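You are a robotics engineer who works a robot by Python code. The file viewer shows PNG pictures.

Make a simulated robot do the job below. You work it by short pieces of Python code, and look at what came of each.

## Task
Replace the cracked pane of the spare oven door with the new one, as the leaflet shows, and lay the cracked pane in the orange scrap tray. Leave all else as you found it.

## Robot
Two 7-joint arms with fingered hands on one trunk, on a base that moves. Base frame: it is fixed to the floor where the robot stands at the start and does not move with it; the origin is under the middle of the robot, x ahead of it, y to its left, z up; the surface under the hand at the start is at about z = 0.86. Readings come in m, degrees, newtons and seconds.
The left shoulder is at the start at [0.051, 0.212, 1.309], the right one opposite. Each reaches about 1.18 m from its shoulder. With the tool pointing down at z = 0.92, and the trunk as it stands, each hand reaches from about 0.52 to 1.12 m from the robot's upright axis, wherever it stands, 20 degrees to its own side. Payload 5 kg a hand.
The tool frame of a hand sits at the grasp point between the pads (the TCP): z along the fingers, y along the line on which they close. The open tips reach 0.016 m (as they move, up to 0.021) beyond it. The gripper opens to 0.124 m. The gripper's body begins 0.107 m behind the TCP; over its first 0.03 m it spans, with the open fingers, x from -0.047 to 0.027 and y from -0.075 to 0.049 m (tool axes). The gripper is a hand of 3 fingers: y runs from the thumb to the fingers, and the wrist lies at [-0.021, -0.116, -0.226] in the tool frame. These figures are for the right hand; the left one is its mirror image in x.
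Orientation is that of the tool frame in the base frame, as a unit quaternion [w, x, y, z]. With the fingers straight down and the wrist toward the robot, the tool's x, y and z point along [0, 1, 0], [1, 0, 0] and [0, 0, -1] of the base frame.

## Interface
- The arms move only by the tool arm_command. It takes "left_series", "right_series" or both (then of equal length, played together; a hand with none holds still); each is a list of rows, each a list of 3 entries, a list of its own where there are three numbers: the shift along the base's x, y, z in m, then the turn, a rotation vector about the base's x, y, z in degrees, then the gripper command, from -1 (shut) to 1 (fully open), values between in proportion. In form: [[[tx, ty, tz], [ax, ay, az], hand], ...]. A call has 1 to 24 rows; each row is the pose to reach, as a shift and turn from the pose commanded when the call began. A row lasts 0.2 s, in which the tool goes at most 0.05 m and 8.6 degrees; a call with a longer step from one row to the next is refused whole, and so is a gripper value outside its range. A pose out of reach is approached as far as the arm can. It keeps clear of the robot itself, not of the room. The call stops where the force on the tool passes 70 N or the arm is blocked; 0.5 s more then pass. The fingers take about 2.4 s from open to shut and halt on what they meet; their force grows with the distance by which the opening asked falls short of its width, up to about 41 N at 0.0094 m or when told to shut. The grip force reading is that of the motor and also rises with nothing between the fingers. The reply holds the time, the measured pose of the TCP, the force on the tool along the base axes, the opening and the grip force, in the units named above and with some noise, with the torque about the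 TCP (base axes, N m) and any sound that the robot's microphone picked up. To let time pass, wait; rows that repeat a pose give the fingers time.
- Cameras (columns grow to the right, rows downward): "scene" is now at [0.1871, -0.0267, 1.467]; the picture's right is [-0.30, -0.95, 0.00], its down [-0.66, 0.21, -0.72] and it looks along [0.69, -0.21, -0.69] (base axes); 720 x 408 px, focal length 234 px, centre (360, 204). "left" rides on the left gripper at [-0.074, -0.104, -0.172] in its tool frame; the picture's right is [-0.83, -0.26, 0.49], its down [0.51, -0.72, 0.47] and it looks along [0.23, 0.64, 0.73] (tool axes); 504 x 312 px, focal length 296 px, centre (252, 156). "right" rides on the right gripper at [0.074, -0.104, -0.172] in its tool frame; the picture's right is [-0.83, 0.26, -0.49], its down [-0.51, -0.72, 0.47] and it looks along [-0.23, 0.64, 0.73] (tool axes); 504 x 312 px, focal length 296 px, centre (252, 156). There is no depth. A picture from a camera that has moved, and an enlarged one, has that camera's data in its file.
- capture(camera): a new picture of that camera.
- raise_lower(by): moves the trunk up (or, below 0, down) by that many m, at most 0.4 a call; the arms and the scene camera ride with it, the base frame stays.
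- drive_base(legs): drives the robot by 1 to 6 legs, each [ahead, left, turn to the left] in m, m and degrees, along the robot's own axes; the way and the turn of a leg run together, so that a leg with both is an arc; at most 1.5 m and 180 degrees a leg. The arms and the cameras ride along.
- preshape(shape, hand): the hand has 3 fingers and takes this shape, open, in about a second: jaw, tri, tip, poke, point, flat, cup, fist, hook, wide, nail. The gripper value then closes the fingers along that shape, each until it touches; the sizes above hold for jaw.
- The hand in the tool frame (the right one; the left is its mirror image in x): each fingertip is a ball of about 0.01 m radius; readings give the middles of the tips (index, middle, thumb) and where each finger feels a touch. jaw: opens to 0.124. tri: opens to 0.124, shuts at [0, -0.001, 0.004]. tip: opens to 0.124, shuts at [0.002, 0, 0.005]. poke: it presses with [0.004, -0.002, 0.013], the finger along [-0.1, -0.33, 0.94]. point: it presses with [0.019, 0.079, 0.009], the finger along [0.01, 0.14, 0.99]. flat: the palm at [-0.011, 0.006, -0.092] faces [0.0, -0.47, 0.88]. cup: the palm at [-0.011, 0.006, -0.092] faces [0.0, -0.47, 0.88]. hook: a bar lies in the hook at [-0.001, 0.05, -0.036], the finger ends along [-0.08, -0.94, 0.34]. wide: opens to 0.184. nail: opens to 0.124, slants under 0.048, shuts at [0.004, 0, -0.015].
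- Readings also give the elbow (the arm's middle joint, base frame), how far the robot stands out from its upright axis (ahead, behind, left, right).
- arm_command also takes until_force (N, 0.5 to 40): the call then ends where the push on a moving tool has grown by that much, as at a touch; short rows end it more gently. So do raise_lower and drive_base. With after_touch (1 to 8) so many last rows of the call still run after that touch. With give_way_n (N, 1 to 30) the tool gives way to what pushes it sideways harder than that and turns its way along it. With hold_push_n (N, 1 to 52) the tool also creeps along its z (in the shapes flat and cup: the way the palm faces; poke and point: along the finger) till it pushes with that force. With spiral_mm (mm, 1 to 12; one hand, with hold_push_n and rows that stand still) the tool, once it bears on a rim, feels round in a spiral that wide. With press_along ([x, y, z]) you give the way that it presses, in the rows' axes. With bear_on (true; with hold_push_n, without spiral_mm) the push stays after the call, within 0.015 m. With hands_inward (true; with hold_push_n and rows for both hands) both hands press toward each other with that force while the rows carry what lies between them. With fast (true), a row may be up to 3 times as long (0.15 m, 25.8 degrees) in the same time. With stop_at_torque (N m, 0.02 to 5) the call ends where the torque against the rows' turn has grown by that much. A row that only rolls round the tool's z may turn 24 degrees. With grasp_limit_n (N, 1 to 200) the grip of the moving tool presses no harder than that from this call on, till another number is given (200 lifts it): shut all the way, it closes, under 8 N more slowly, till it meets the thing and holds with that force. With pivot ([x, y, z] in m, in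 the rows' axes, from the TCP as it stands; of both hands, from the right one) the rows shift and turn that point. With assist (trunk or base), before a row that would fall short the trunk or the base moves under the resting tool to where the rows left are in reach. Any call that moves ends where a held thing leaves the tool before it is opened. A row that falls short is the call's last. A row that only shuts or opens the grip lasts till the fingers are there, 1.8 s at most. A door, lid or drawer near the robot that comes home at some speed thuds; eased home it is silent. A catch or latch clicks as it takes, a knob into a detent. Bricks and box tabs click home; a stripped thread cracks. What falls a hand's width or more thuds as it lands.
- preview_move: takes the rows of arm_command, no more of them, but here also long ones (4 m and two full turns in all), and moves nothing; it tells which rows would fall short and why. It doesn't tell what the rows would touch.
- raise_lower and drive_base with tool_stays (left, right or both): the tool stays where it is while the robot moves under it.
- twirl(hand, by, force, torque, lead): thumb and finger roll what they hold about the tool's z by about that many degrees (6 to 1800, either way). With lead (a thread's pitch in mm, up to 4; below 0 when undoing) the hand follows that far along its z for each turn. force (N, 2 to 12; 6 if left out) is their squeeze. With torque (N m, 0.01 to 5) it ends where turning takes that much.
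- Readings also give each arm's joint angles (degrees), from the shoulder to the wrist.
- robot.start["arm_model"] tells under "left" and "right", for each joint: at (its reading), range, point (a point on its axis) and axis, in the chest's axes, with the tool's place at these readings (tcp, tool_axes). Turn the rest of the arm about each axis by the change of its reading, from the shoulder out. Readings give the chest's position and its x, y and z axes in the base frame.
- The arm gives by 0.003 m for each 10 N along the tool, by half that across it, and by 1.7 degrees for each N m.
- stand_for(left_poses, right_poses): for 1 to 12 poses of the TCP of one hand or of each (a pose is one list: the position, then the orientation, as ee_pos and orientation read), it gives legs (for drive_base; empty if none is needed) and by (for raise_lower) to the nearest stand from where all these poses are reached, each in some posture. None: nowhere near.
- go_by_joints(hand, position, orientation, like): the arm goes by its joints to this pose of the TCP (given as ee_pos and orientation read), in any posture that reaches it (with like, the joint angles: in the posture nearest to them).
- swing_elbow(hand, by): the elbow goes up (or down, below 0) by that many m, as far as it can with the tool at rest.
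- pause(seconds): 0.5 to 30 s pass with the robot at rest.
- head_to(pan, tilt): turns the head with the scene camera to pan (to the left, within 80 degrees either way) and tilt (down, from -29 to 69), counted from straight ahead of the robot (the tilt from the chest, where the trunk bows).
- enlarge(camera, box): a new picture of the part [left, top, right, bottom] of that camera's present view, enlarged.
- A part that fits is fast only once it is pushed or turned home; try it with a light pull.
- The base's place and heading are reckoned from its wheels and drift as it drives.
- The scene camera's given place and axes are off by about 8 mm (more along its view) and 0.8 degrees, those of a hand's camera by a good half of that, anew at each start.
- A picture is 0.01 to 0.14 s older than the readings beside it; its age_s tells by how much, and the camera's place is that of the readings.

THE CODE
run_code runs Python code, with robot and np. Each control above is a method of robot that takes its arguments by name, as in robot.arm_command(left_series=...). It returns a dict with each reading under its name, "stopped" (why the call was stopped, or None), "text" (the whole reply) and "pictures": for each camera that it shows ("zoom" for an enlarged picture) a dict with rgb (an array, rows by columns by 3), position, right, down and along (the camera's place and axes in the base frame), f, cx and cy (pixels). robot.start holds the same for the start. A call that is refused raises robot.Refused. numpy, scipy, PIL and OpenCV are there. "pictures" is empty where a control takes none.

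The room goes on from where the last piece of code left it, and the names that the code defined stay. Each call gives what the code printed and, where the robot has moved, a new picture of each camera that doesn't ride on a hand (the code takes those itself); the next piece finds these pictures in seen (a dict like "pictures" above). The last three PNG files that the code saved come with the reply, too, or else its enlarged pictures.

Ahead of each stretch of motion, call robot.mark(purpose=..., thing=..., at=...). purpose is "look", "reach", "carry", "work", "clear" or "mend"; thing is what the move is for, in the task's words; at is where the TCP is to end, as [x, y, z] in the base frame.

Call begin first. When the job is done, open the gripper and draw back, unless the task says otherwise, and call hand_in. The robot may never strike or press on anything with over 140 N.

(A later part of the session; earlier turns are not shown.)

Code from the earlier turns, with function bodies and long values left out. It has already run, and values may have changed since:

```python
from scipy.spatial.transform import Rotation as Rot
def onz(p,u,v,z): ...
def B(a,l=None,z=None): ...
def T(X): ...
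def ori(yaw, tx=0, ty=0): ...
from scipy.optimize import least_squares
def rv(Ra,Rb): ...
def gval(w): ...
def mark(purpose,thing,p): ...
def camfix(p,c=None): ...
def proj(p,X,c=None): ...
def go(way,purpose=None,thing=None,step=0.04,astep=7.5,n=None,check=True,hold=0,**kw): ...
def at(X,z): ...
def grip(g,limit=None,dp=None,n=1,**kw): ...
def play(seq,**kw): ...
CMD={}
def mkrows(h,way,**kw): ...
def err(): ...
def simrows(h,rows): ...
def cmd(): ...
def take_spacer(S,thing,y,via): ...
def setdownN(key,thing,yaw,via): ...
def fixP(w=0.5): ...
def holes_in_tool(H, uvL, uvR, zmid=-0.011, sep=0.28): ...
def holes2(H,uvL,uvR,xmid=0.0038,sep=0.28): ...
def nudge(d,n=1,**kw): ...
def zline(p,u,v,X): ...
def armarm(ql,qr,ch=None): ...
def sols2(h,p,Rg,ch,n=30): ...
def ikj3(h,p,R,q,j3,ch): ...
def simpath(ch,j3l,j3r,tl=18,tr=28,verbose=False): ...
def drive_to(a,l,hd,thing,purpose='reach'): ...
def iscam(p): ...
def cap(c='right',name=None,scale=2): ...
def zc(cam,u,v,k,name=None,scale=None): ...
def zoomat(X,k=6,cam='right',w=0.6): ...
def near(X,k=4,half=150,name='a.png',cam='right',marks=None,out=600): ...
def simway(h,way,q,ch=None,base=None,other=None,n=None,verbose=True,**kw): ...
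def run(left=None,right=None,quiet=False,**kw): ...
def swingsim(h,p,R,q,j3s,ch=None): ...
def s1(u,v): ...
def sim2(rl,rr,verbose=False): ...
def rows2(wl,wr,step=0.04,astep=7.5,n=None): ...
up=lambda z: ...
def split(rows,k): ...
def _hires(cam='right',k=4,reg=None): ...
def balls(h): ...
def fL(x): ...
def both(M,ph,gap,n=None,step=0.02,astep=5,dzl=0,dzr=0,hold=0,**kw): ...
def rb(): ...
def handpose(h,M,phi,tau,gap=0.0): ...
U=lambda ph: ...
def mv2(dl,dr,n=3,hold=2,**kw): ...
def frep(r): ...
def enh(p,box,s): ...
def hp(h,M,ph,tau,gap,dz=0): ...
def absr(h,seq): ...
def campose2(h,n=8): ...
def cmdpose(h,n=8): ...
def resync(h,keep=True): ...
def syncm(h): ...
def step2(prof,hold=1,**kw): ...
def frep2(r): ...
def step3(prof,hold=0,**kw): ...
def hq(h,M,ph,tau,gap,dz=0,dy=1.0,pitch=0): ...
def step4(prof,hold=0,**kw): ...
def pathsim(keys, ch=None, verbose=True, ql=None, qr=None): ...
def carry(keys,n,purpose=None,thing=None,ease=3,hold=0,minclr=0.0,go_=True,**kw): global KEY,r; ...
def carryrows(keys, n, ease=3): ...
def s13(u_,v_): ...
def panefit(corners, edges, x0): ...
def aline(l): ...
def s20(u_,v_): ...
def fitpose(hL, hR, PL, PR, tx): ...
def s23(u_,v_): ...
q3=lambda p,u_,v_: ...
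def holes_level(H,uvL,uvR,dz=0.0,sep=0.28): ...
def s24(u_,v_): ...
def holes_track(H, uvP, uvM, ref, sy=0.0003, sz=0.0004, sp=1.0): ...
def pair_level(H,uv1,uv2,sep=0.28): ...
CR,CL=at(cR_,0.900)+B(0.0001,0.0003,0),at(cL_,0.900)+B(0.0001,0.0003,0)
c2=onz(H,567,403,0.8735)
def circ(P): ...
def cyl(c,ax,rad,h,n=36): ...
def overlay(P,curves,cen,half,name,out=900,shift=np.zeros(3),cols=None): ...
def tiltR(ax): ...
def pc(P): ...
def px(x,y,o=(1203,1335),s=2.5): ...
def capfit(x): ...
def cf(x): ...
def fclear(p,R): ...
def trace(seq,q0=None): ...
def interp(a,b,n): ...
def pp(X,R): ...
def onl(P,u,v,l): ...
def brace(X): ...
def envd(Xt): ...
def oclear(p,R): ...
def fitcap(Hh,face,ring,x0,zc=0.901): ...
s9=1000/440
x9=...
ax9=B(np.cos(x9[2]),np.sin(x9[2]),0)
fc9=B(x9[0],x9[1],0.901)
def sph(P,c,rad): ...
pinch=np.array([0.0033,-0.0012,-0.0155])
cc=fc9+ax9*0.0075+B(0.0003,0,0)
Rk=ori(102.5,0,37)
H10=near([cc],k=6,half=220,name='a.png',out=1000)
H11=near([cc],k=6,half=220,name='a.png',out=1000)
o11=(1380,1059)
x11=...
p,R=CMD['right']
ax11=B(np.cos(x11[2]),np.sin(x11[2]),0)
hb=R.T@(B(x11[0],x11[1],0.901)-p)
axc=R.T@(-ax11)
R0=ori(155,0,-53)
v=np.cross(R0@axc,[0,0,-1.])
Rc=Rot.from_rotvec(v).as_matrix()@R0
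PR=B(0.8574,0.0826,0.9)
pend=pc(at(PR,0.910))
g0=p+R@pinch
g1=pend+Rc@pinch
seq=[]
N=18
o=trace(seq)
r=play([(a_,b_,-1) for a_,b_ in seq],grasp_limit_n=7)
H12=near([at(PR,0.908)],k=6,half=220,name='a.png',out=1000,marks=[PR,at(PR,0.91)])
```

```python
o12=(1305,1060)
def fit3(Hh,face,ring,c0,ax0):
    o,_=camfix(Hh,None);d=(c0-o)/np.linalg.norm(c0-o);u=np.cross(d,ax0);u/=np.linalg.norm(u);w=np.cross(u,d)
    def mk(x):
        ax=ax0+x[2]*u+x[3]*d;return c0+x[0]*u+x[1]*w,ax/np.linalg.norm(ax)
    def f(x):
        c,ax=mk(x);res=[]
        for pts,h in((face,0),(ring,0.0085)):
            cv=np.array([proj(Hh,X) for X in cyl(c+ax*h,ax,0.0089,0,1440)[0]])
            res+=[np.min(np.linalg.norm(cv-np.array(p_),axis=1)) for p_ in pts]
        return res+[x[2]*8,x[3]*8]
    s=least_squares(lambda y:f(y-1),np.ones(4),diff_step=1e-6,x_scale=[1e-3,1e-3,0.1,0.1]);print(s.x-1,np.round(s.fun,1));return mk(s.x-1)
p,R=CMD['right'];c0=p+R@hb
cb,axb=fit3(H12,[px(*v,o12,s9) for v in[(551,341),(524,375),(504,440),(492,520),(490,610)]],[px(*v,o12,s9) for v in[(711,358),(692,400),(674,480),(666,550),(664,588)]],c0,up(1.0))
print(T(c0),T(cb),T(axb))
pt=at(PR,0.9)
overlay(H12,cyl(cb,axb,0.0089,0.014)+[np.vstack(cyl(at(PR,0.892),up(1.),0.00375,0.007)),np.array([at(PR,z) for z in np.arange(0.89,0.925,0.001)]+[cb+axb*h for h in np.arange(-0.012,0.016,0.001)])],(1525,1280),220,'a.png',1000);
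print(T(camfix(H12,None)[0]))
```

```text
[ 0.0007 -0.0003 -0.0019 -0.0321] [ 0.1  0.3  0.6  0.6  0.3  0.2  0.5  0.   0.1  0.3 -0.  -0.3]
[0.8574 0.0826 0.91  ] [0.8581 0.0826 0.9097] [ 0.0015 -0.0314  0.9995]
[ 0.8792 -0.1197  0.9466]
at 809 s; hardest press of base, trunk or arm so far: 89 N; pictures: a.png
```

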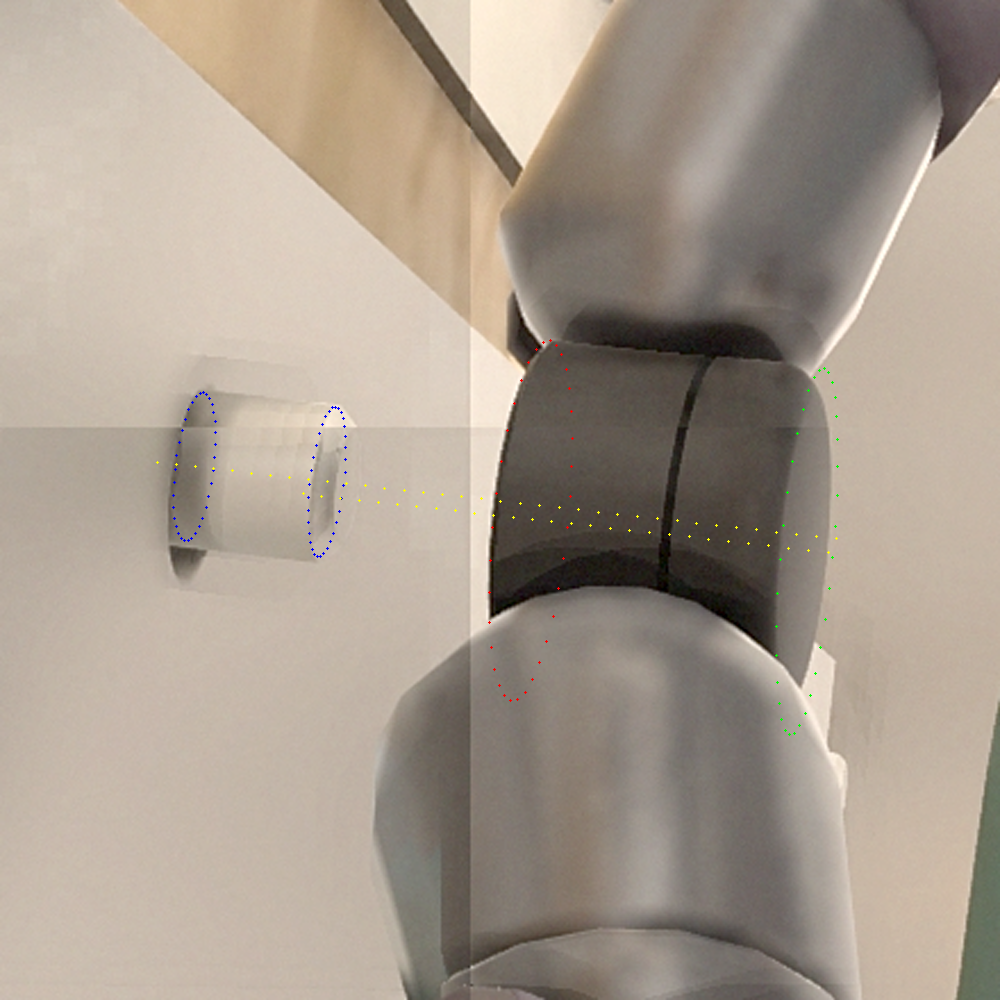

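```python
pv=T(onz(H10,*px(213,622,o11,s9),0.900));print(pv)
hb=R.T@(cb-p);Rc=R
PR=B(0.8573,(pv[1]+0.0826)/2,0.9)
zs=[0.906,0.903,0.901,0.8995,0.898,0.8965,0.895]
mark('carry','push cap',pc(at(PR,0.895)))
r=play([(pc(at(PR,z)),Rc,-1) for z in zs],until_force=2.5)
print(r['right_fingertips'],T(cmd()+CMD['right'][1]@hb))
H13=near([at(PR,0.903)],k=6,half=220,name='a.png',out=1000,marks=[PR])
```

```text
[0.8573 0.0829 0.9   ]
right t 810.6 T [0.8584 0.0958 0.9004] yaw 155.2 z [ 0.301  0.739 -0.602] F [-0.  -1.  -0.4] M [ 0.   -0.02  0.01] w 0.0103 gf 4.7 q [73.9, 56.1, -77.7, 108.0, 127.2, -40.1, -137.4] clr (0.054, 'cam', 'table') stop stopped in row 7 (right hand): the force on the tool changed by as much as was asked; the commanded pose now lies on the row's line, as far along as the tool got
  extra {'right_touch': [[0.003, 0.0054, -0.014], None, [0.0019, -0.0109, -0.0168]], 'stopped in row 7 (right hand)': "the force on the tool changed by as much as was asked; the commanded pose now lies on the row's line, as far along as the tool got"}
[[0.0062, 0.0129, -0.0138], [-0.0124, -0.0045, -0.0658], [0.0024, -0.0201, -0.0158]] [0.8573 0.083  0.8999]
a.png origins [(1346, 1075)] scale 2.272727272727273
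at 811 s; hardest press of base, trunk or arm so far: 89 N; pictures: scene, a.png
```

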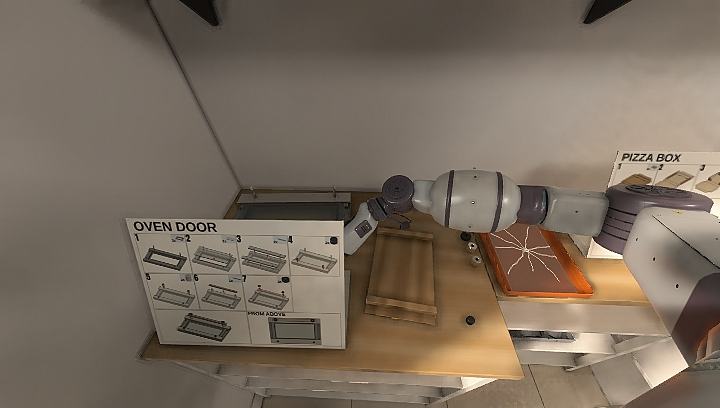

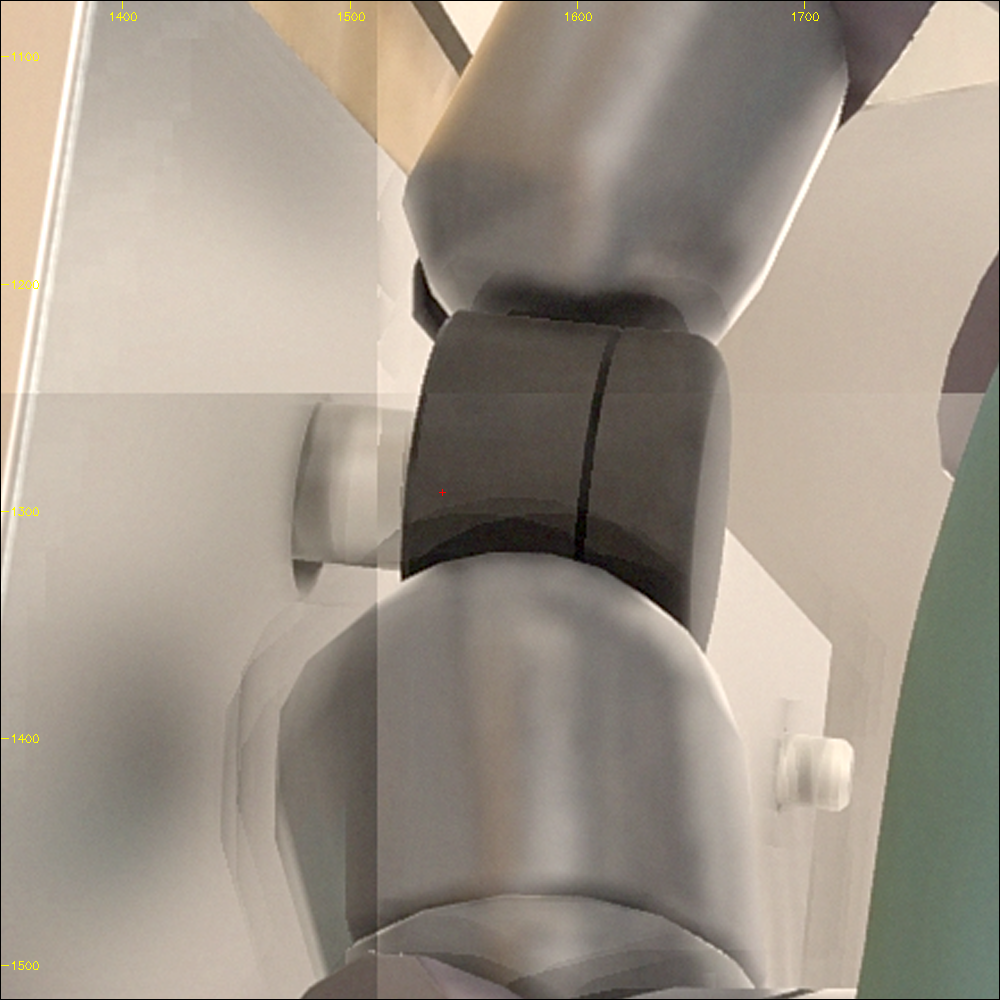

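```python
p0=cmd();R0=CMD['right'][1]
sh=B(0,-0.0017,0)
mark('work','push cap',p0+sh-up(0.005))
r=play([(p0+sh+up(0.0005),R0,-1)]+[(p0+sh-up(z),R0,-1) for z in (0.001,0.0025,0.004,0.005)],until_force=3)
print(r['right_fingertips'],T(cmd()+CMD['right'][1]@hb))
H14=near([at(PR,0.903)],k=6,half=220,name='a.png',out=1000,marks=[PR])
```

```text
right t 812.1 T [0.8587 0.0935 0.8972] yaw 155.2 z [ 0.301  0.739 -0.602] F [ 0.9 -0.1  1.7] M [-0.02  0.04  0.01] w 0.011 gf 5.3 q [73.6, 56.2, -77.4, 107.9, 127.2, -40.2, -137.6] clr (0.053, 'cam', 'table') stop stopped in row 5 (right hand): the force on the tool changed by as much as was asked; the commanded pose now lies on the row's line, as far along as the tool got
  extra {'right_touch': [[0.0037, 0.0056, -0.0148], None, [0.0039, -0.0109, -0.0141]], 'stopped in row 5 (right hand)': "the force on the tool changed by as much as was asked; the commanded pose now lies on the row's line, as far along as the tool got"}
[[0.0062, 0.0129, -0.0138], [-0.0133, -0.0025, -0.0671], [0.003, -0.0206, -0.0175]] [0.8577 0.081  0.8971]
a.png origins [(1373, 1076)] scale 2.272727272727273
at 812 s; hardest press of base, trunk or arm so far: 89 N; pictures: scene, a.png
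```

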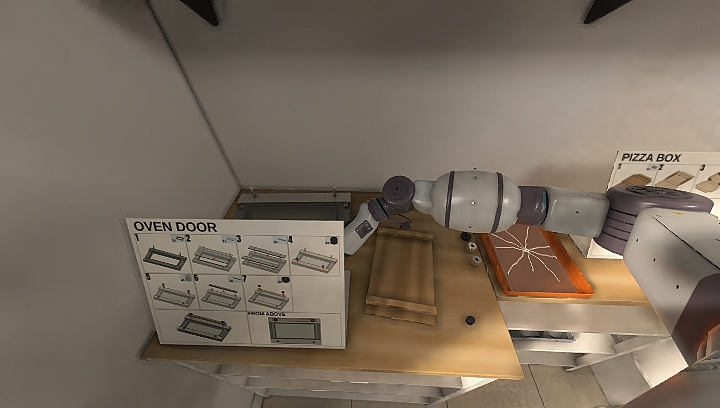

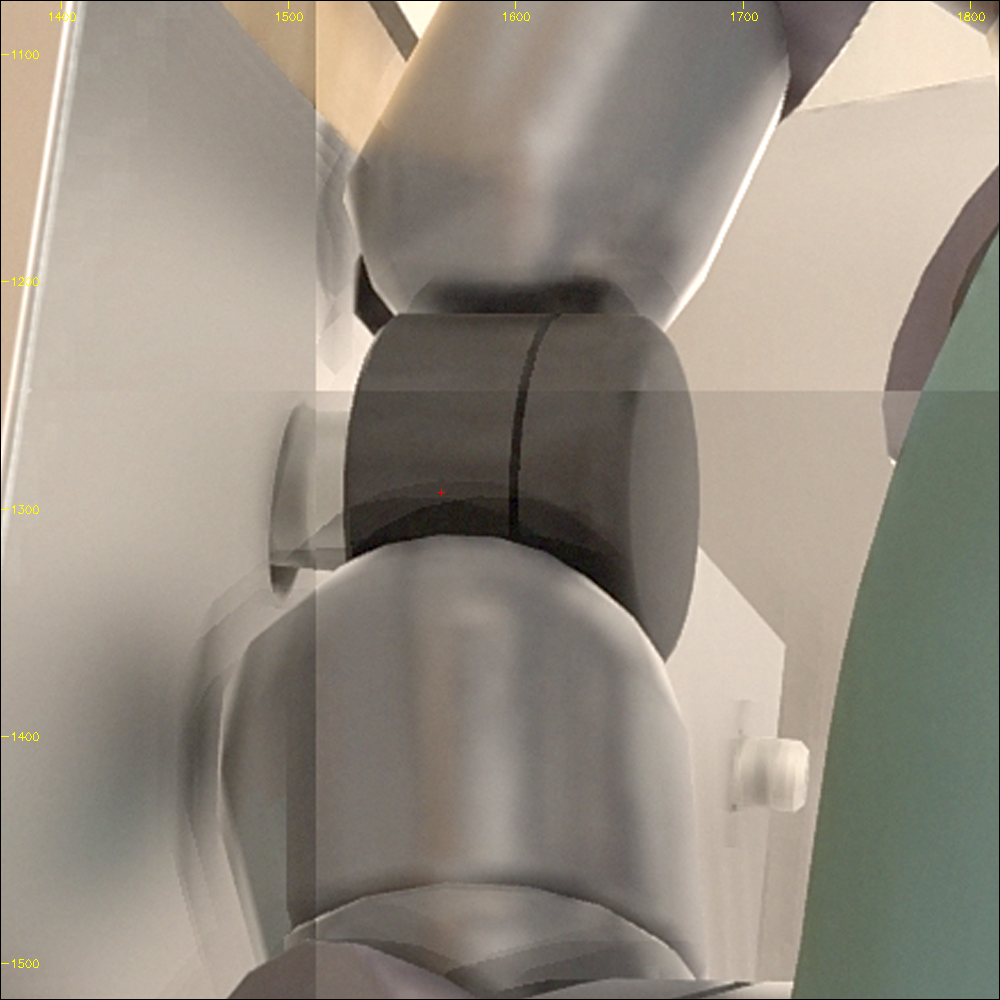

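```python
p0=cmd();R0=CMD['right'][1]
sh=B(0.0005,0.0008,0)
mark('work','push cap',p0+sh-up(0.004))
r=play([(p0+sh,R0,-1)]+[(p0+sh-up(z),R0,-1) for z in (0.001,0.002,0.003,0.004)],until_force=6,grasp_limit_n=10)
print(r['right_fingertips'],T(cmd()+CMD['right'][1]@hb))
H15=near([at(PR,0.903)],k=6,half=220,name='a.png',out=1000,marks=[PR])
```

```text
right t 813.7 T [0.8589 0.0936 0.8972] yaw 155.2 z [ 0.301  0.739 -0.602] F [ 0.7 -0.4  0.9] M [ 0.01 -0.03  0.  ] w 0.0095 gf 9.9 q [73.5, 56.1, -77.2, 107.9, 127.1, -40.3, -137.5] clr (0.053, 'cam', 'table') stop stopped in row 5 (right hand): the force on the tool changed by as much as was asked; the commanded pose now lies on the row's line, as far along as the tool got
  extra {'right_touch': [[0.0048, 0.0062, -0.0135], None, [0.0024, -0.0096, -0.015]], 'stopped in row 5 (right hand)': "the force on the tool changed by as much as was asked; the commanded pose now lies on the row's line, as far along as the tool got"}
[[0.0062, 0.0129, -0.0138], [-0.0129, -0.003, -0.0703], [0.0034, -0.0188, -0.0163]] [0.858  0.082  0.8969]
a.png origins [(1374, 1073)] scale 2.272727272727273
at 814 s; hardest press of base, trunk or arm so far: 89 N; pictures: scene, a.png
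```

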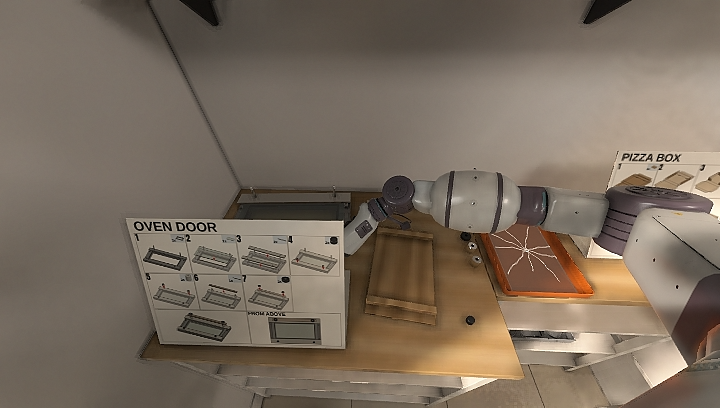

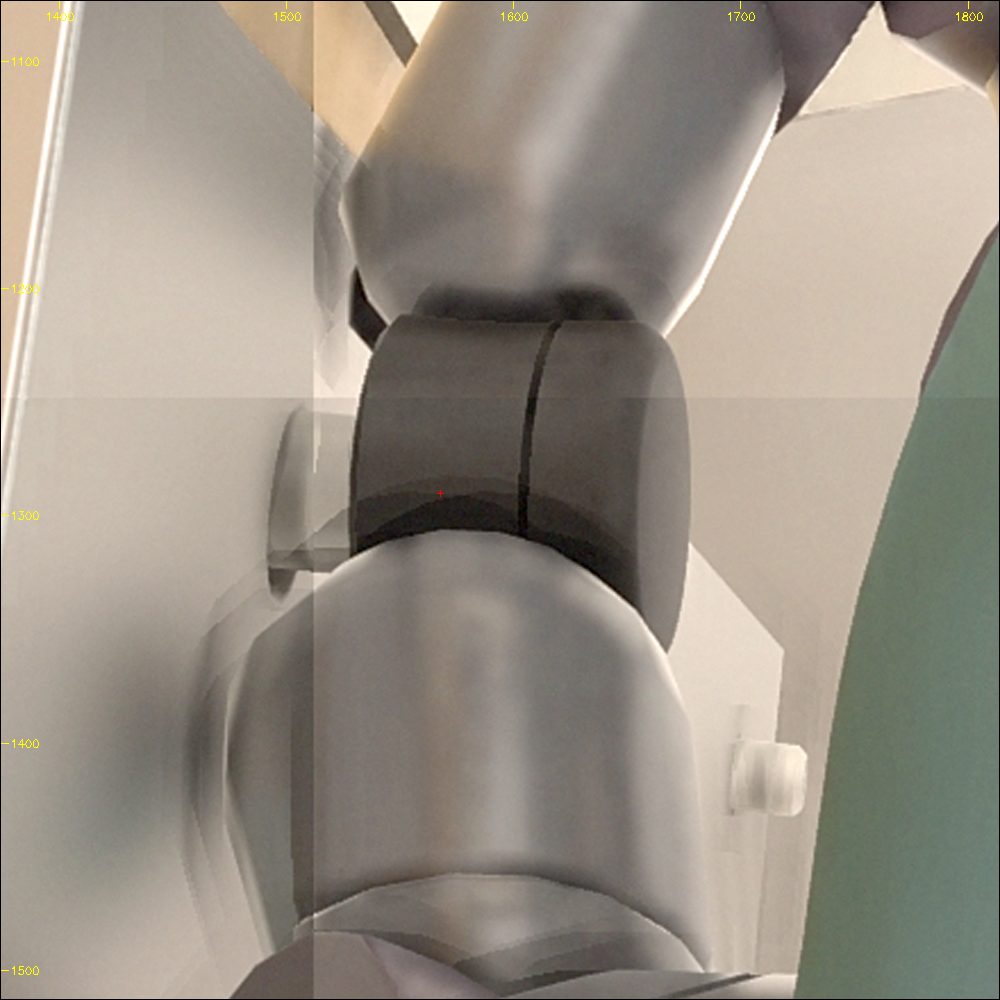

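```python
p0=cmd();R0=CMD['right'][1]
mark('clear','push cap',p0+up(0.001))
r=play([(p0+up(0.0003),R0,gval(0.018)),(p0+up(0.001),R0,gval(0.032))])
H16=near([at(PR,0.903)],k=6,half=220,name='a.png',out=1000,marks=[PR])
```

```text
right t 815.6 T [0.8594 0.0937 0.8986] yaw 155.18 z [ 0.303  0.74  -0.601] F [-0.2  0.8  0.6] M [-0.05 -0.03  0.01] w 0.0378 gf 0.0 q [73.5, 56.1, -77.2, 107.9, 126.9, -40.2, -137.4] clr (0.053, 'cam', 'table') stop None
a.png origins [(1365, 1071)] scale 2.272727272727273
at 816 s; hardest press of base, trunk or arm so far: 89 N; pictures: scene, a.png
```

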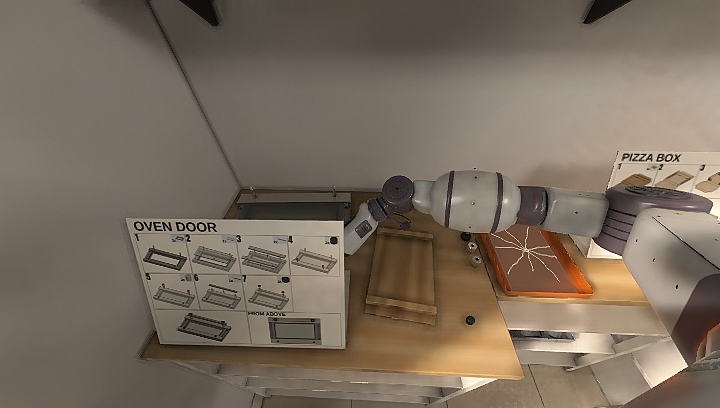

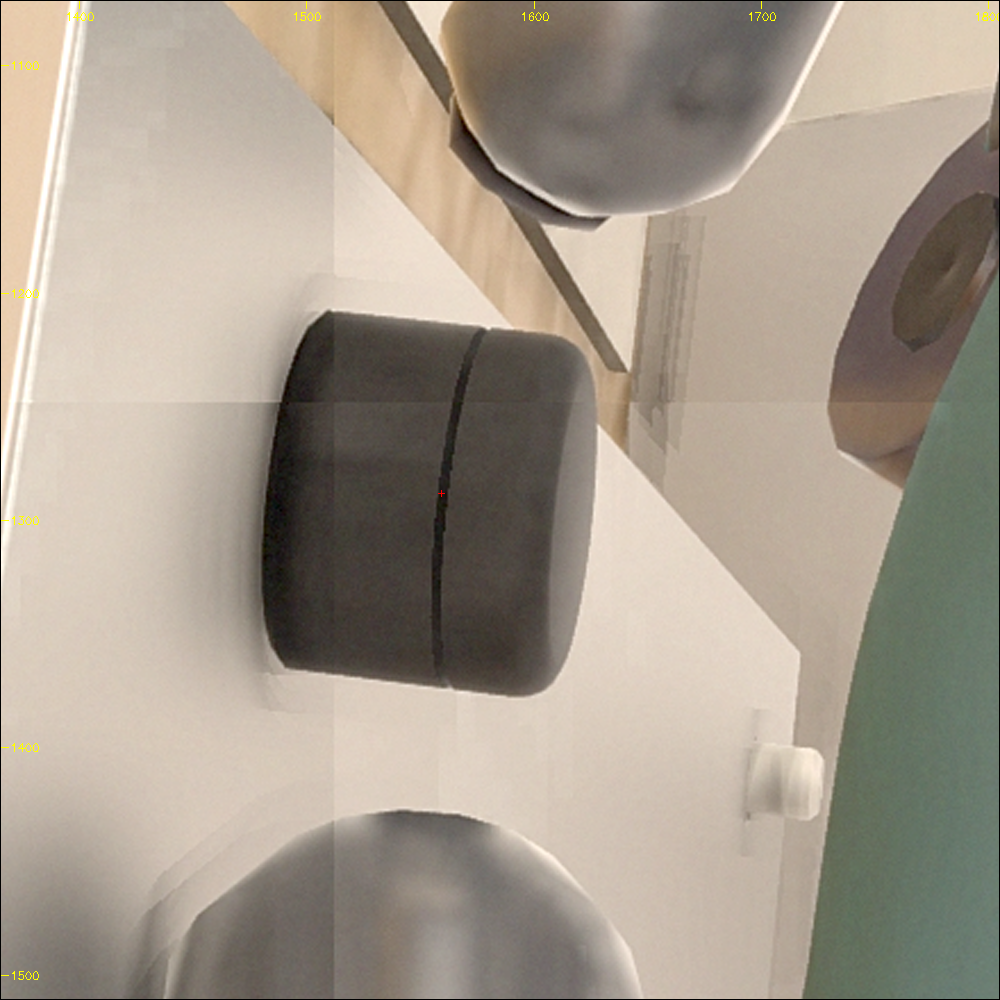

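```python
print(r['right_fingertips'])
R0=CMD['right'][1];p0=cmd()
PR=B(0.8574,0.0818,0.9)
ipt=np.array([0.005,0.0145,-0.0145])+np.array([0.0,-0.003,0])+np.array([-0.6,0,0.8])*0.002   # index ball, nudged toward its nail
def pi(z): return at(PR,z)-R0@ipt
mark('work','push cap',pi(0.914))
z0=(p0+R0@ipt)[2]
r=play([(p0+up(0.010),R0,gval(0.032)),(p0+up(0.922-z0),R0,gval(0.026)),(pi(0.922),R0,gval(0.014)),(pi(0.9195),R0,gval(0.012))],quiet=True)
print(r['right_fingertips'])
r=play([(pi(z),R0,gval(0.012)) for z in np.arange(0.918,0.906,-0.0012)],until_force=15)
print(r['right_fingertips'],[T(b).round(4) for b in balls('right')])
H17=near([at(PR,0.906)],k=6,half=220,name='a.png',out=1000,marks=[PR])
```

```text
[[0.0033, 0.0264, -0.0139], [-0.0131, -0.004, -0.0583], [0.0028, -0.0328, -0.0167]]
[[0.0047, 0.0163, -0.0151], [-0.0129, -0.0046, -0.0563], [0.0024, -0.0231, -0.0169]]
right t 819.3 T [0.8737 0.0874 0.9117] yaw 155.02 z [ 0.302  0.739 -0.602] F [ 0.5 -1.   3.6] M [-0.01  0.03  0.03] w 0.0109 gf 0.0 q [73.5, 56.4, -75.0, 106.9, 127.5, -42.7, -137.0] clr (0.067, 'cam', 'table') stop stopped in row 9 (right hand): the force on the tool changed by as much as was asked; the commanded pose now lies on the row's line, as far along as the tool got
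  extra {'right_touch': [[0.0101, 0.0102, -0.0037], None, None], 'heard': 'snap', 'stopped in row 9 (right hand)': "the force on the tool changed by as much as was asked; the commanded pose now lies on the row's line, as far along as the tool got"}
[[0.0044, 0.0155, -0.0142], [-0.0129, -0.0046, -0.0563], [0.0037, -0.0167, -0.0162]] [array([0.854 , 0.0811, 0.9177]), array([0.8647, 0.0506, 0.9556]), array([0.8828, 0.0664, 0.9174])]
a.png origins [(1308, 956)] scale 2.272727272727273
at 819 s; hardest press of base, trunk or arm so far: 89 N; pictures: scene, a.png
```

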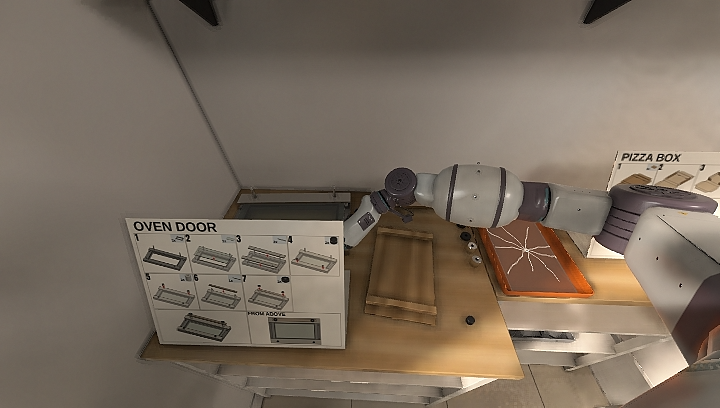

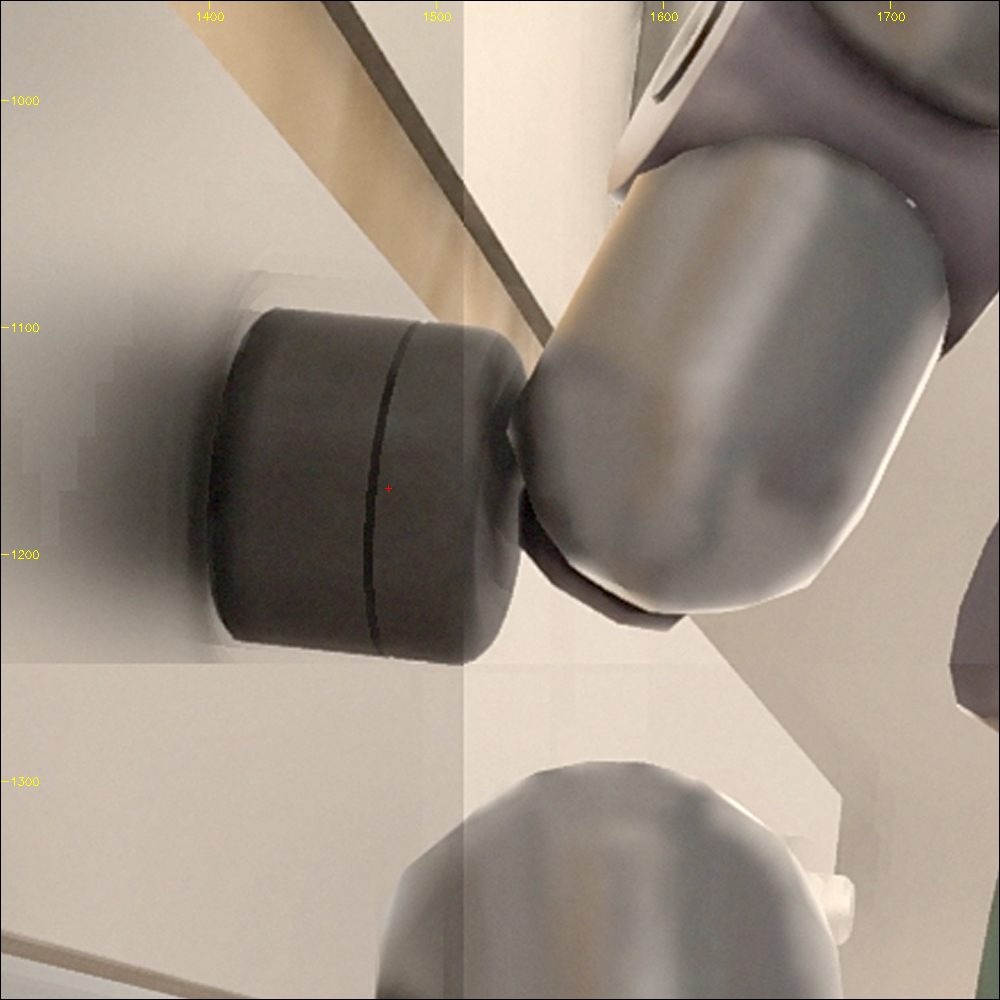

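```python
pinch=np.array([0.0038,-0.0018,-0.0153])
Rv=ori(112,-3.2,0)
p0=cmd();R0=CMD['right'][1]
Rm=interp((p0,R0),(p0,Rv),3)
way=[(p0+up(0.012),R0,gval(0.02)),(B(0.85,0.0,0.945),Rm[0][1],gval(0.03)),(B(0.76,-0.16,0.945),Rm[1][1],gval(0.032)),(pp(at(c2,0.915),Rv)[0],Rv,gval(0.032)),(pp(at(c2,0.895),Rv)[0],Rv,gval(0.032))]
rows=mkrows('right',way,step=0.04,astep=7);print(len(rows),simrows('right',rows))
sq=[(p0+np.array(t),Rot.from_rotvec(np.radians(a_)).as_matrix()@R0) for t,a_,g in rows]
print(min(fclear(*s_) for s_ in sq),[round(float((s_[0]+s_[1]@np.array([0.074,-0.11,-0.18]))[2]),3) for s_ in sq])
r=go(way,'reach','push cap',step=0.04,astep=7)
print(r['right_fingertips'],err())
H18=near([c2],k=6,half=250,name='a.png',out=1000)
```

```text
14 (((0.08, 'cam', 'table'), 36, np.float64(0.0)), 10, np.float64(0.0), array([ 75.,  97., -91., 133., 114., -44., -82.]))
(0.036, 'idx1', 'door') [0.968, 0.988, 1.009, 1.03, 1.041, 1.051, 1.06, 1.069, 1.078, 1.078, 1.077, 1.075, 1.072, 1.053]
right t 822.6 T [ 0.6587 -0.2637  0.8796] yaw 112.32 z [-0.02   0.055 -0.998] F [ 0.9 -0.2 -0.5] M [ 0.01 -0.02 -0.03] w 0.0316 gf 0.1 q [73.9, 97.3, -91.0, 132.5, 114.0, -44.1, -82.7] clr (0.092, 'hand', 'table') stop None
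[[0.0036, 0.0257, -0.0137], [-0.0129, -0.0046, -0.0563], [0.0026, -0.027, -0.0158]] ('read', array([ 0.9, -0.2, -0.2]), array([ 0.18, -0.09,  0.31]), 'cam', array([ 2.1, -1.5, -1.6]), array([ 0.15, -0.15,  0.23]))
a.png origins [(1250, 1084)] scale 2.0
at 823 s; hardest press of base, trunk or arm so far: 89 N; pictures: scene, a.png
```

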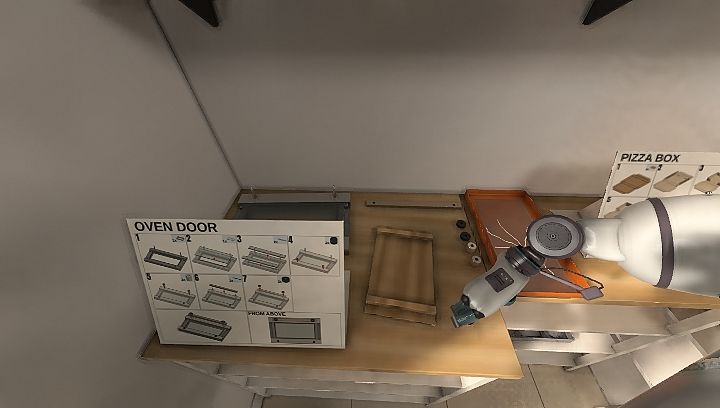

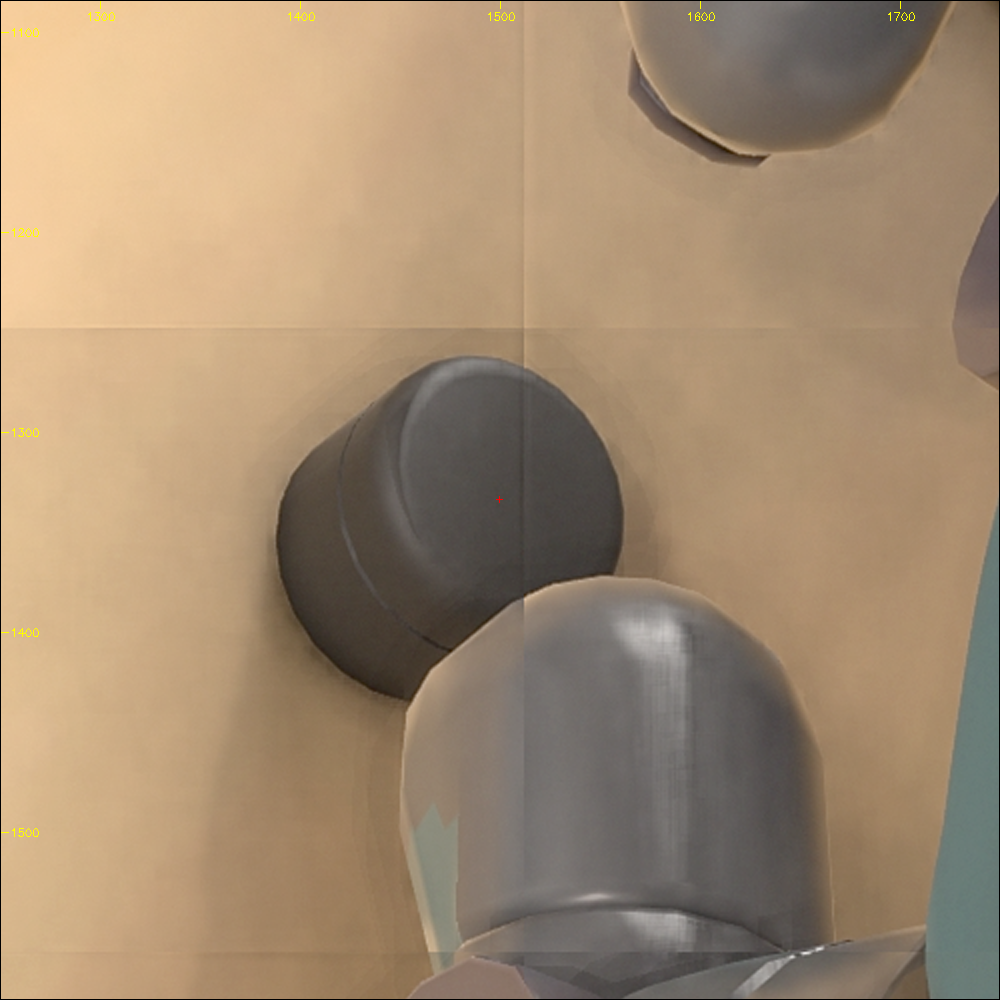

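```python
def fitup(Hh,rings,c0,free=False):
    # rings: list of (points,height,radius); upright cap whose bottom centre is near c0
    def f(y):
        x=y-1;c=c0+B(x[0],x[1],0);ax=up(1.)+(B(x[2],x[3],0) if free else 0);ax=ax/np.linalg.norm(ax);res=[]
        for pts,h,rad in rings:
            cv=np.array([proj(Hh,X) for X in cyl(c+ax*h,ax,rad,0,1440)[0]])
            res+=[np.min(np.linalg.norm(cv-np.array(p_),axis=1)) for p_ in pts]
        return res+[x[2]*5,x[3]*5]
    s=least_squares(f,np.ones(4),diff_step=1e-6,x_scale=[1e-3,1e-3,0.1,0.1]);x=s.x-1;print(x,np.round(s.fun,1))
    ax=up(1.)+(B(x[2],x[3],0) if free else 0)
    return c0+B(x[0],x[1],0),ax/np.linalg.norm(ax)
o18=(1250,1084)
c2b,_=fitup(H18,[([px(*v,o18,2) for v in[(290,478),(277,535),(290,600),(330,660),(400,698)]],0.0005,0.0089),([px(*v,o18,2) for v in[(360,418),(341,470),(346,540),(380,600),(440,646)]],0.0085,0.0089)],at(c2,0.86))
print(T(c2b))
mark('reach','push cap',pp(at(c2b,0.871),Rv)[0])
r=play([(*pp(at(c2b,z),Rv),gval(0.028)) for z in (0.890,0.885,0.880,0.876,0.8735,0.872,0.8707,0.8695,0.8683)],until_force=2.5)
print(r['right_fingertips'],[T(b).round(4) for b in balls('right')])
H19=near([at(c2b,0.868)],k=6,half=250,name='a.png',out=1000,marks=[at(c2b,0.874)])
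```

```text
[-0.0002  0.001   0.      0.    ] [0.9 0.2 0.1 0.5 0.3 0.1 0.9 0.  0.3 0.3 0.  0. ]
[ 0.655  -0.2665  0.86  ]
right t 824.8 T [ 0.6588 -0.2636  0.8545] yaw 112.32 z [-0.02   0.055 -0.998] F [-1.  -0.3  1.6] M [-0.03 -0.   -0.01] w 0.0286 gf 0.0 q [72.2, 95.5, -92.1, 130.9, 112.9, -42.0, -83.6] clr (0.068, 'hand', 'table') stop stopped in row 9 (right hand): the force on the tool changed by as much as was asked; the commanded pose now lies on the row's line, as far along as the tool got
  extra {'right_touch': [None, None, [0.0033, -0.025, -0.006]], 'stopped in row 9 (right hand)': "the force on the tool changed by as much as was asked; the commanded pose now lies on the row's line, as far along as the tool got"}
[[0.0044, 0.024, -0.0142], [-0.0129, -0.0046, -0.0563], [0.0029, -0.0255, -0.0167]] [array([ 0.6459, -0.2439,  0.8701]), array([ 0.6736, -0.2661,  0.9105]), array([ 0.6661, -0.2892,  0.8697])]
a.png origins [(1327, 1025)] scale 2.0
at 825 s; hardest press of base, trunk or arm so far: 89 N; pictures: scene, a.png
```

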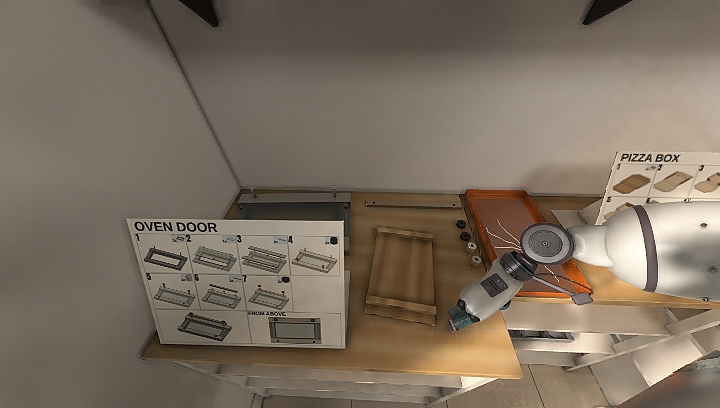

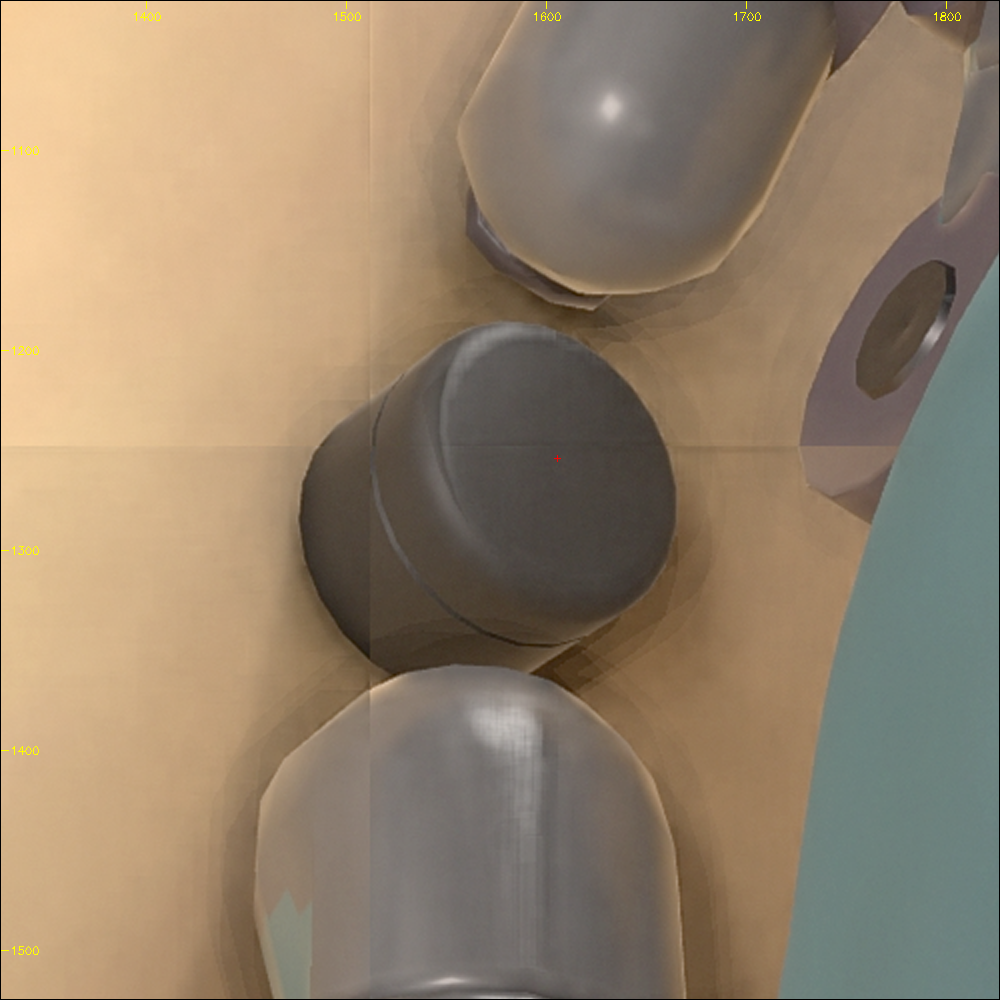

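```python
r=grip(-1,limit=7,n=3)
print(r['right_fingertips'],[T(b).round(4) for b in balls('right')])
H20=near([at(c2b,0.868)],k=6,half=250,name='a.png',out=1000,marks=[at(c2b,0.874)])
```

```text
right t 826.7 T [ 0.6589 -0.2635  0.854 ] yaw 112.32 z [-0.02   0.055 -0.998] F [-0.2 -0.9  0.6] M [-0.02 -0.01 -0.01] w 0.0126 gf 7.1 q [72.2, 95.4, -92.1, 130.8, 113.0, -42.0, -83.8] clr (0.068, 'hand', 'table') stop None
  extra {'right_mean force': [0.14, -0.25, 0.49], 'right_touch': [[0.0046, 0.0078, -0.0148], None, [0.0039, -0.0098, -0.0162]]}
[[0.0062, 0.0133, -0.0144], [-0.0125, -0.0051, -0.0676], [0.0024, -0.0192, -0.0179]] [array([ 0.6484, -0.2544,  0.8691]), array([ 0.6737, -0.2672,  0.9212]), array([ 0.6643, -0.2831,  0.8707])]
a.png origins [(1327, 1021)] scale 2.0
at 827 s; hardest press of base, trunk or arm so far: 89 N; pictures: scene, a.png
```

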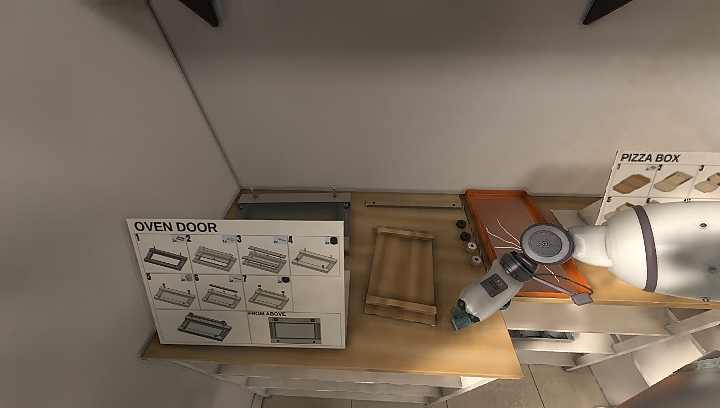

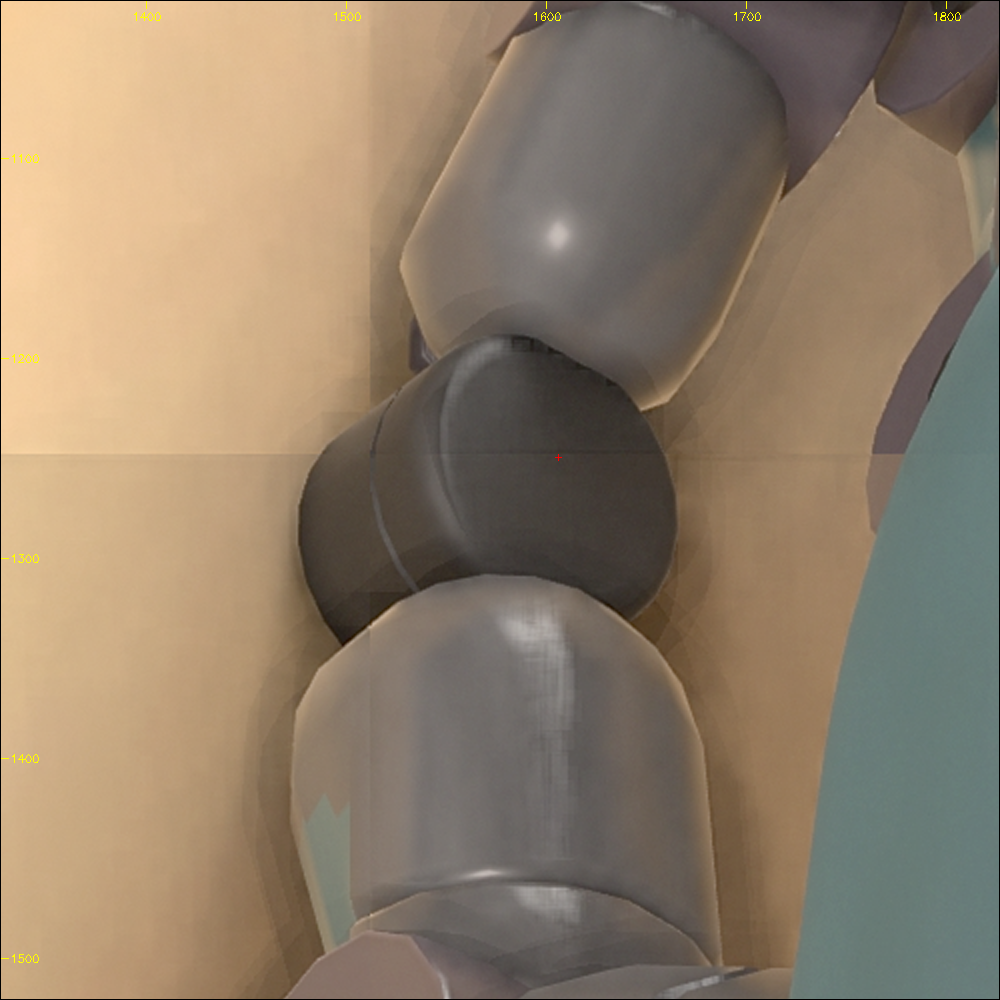

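```python
o20=(1327,1021)
c2c,_=fitup(H20,[([px(*v,o20,2) for v in[(312,462),(299,520),(310,585),(340,640)]],0.0005,0.0089),([px(*v,o20,2) for v in[(397,392),(374,445),(378,515),(415,588)]],0.0085,0.0089)],c2b)
p,R=CMD['right'];hb=R.T@(c2c-p);print(hb)
PL=CL+(PR-CR)*[1,1,0]
Rc=ori(116,-3.2,0)
way=[(p+up(0.015),None,None),(pc(B(0.70,-0.23,0.915)),None,None),(pc(B(0.85,-0.06,0.935)),Rc,None),(pc(B(0.868,0.08,0.935)),Rc,None),(pc(at(PL,0.93)+B(0.004,-0.04,0)),Rc,None),(pc(at(PL,0.918)),Rc,None)]
rows=mkrows('right',way,step=0.04);print(len(rows),simrows('right',rows))
sq=[(p+np.array(t),Rot.from_rotvec(np.radians(a_)).as_matrix()@R) for t,a_,g in rows]
print([min(oclear(*s_)[i] for s_ in sq) for i in range(3)])
r=go(way,'carry','push cap',step=0.04)
print(r['right_fingertips'],err())
H21=near([at(PL,0.912)],k=6,half=250,name='a.png',out=1000,marks=[PL,at(PL,0.932)])
```

```text
[ 0.0003 -0.0004  0.      0.    ] [1.5 0.2 0.2 0.5 0.5 0.9 0.5 0.2 0.  0. ]
[ 0.0046 -0.003  -0.0046]
20 (((0.05, 'fore', 'leaf'), 38, np.float64(0.0)), 12, np.float64(0.0), array([ 92.,  15., -85.,  78., 100., -55., -44.]))
[('leaf', 0.074, 'cam'), ('brace', 0.067, 'idx1'), ('lwall', 0.048, 'mid')]
right t 831.2 T [0.8591 0.3681 0.9144] yaw 115.78 z [-0.028  0.05  -0.998] F [-0.3  0.7  0.9] M [-0.01 -0.01  0.  ] w 0.0125 gf 7.2 q [91.9, 15.0, -85.0, 77.5, 100.2, -55.1, -44.3] clr (0.051, 'fore', 'leaf') stop None
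  extra {'right_touch': [[0.0056, 0.0065, -0.0152], None, [0.0049, -0.0107, -0.0166]]}
[[0.0062, 0.0133, -0.0144], [-0.0128, -0.0027, -0.0716], [0.0039, -0.0183, -0.0173]] ('read', array([0.2, 1.4, 0.8]), array([-0.03,  0.23, -0.21]), 'cam', array([ 2. ,  1. , -0.1]), array([-0.03,  0.17, -0.25]))
a.png origins [(1259, 1077)] scale 2.0
at 831 s; hardest press of base, trunk or arm so far: 89 N; pictures: scene, a.png
```

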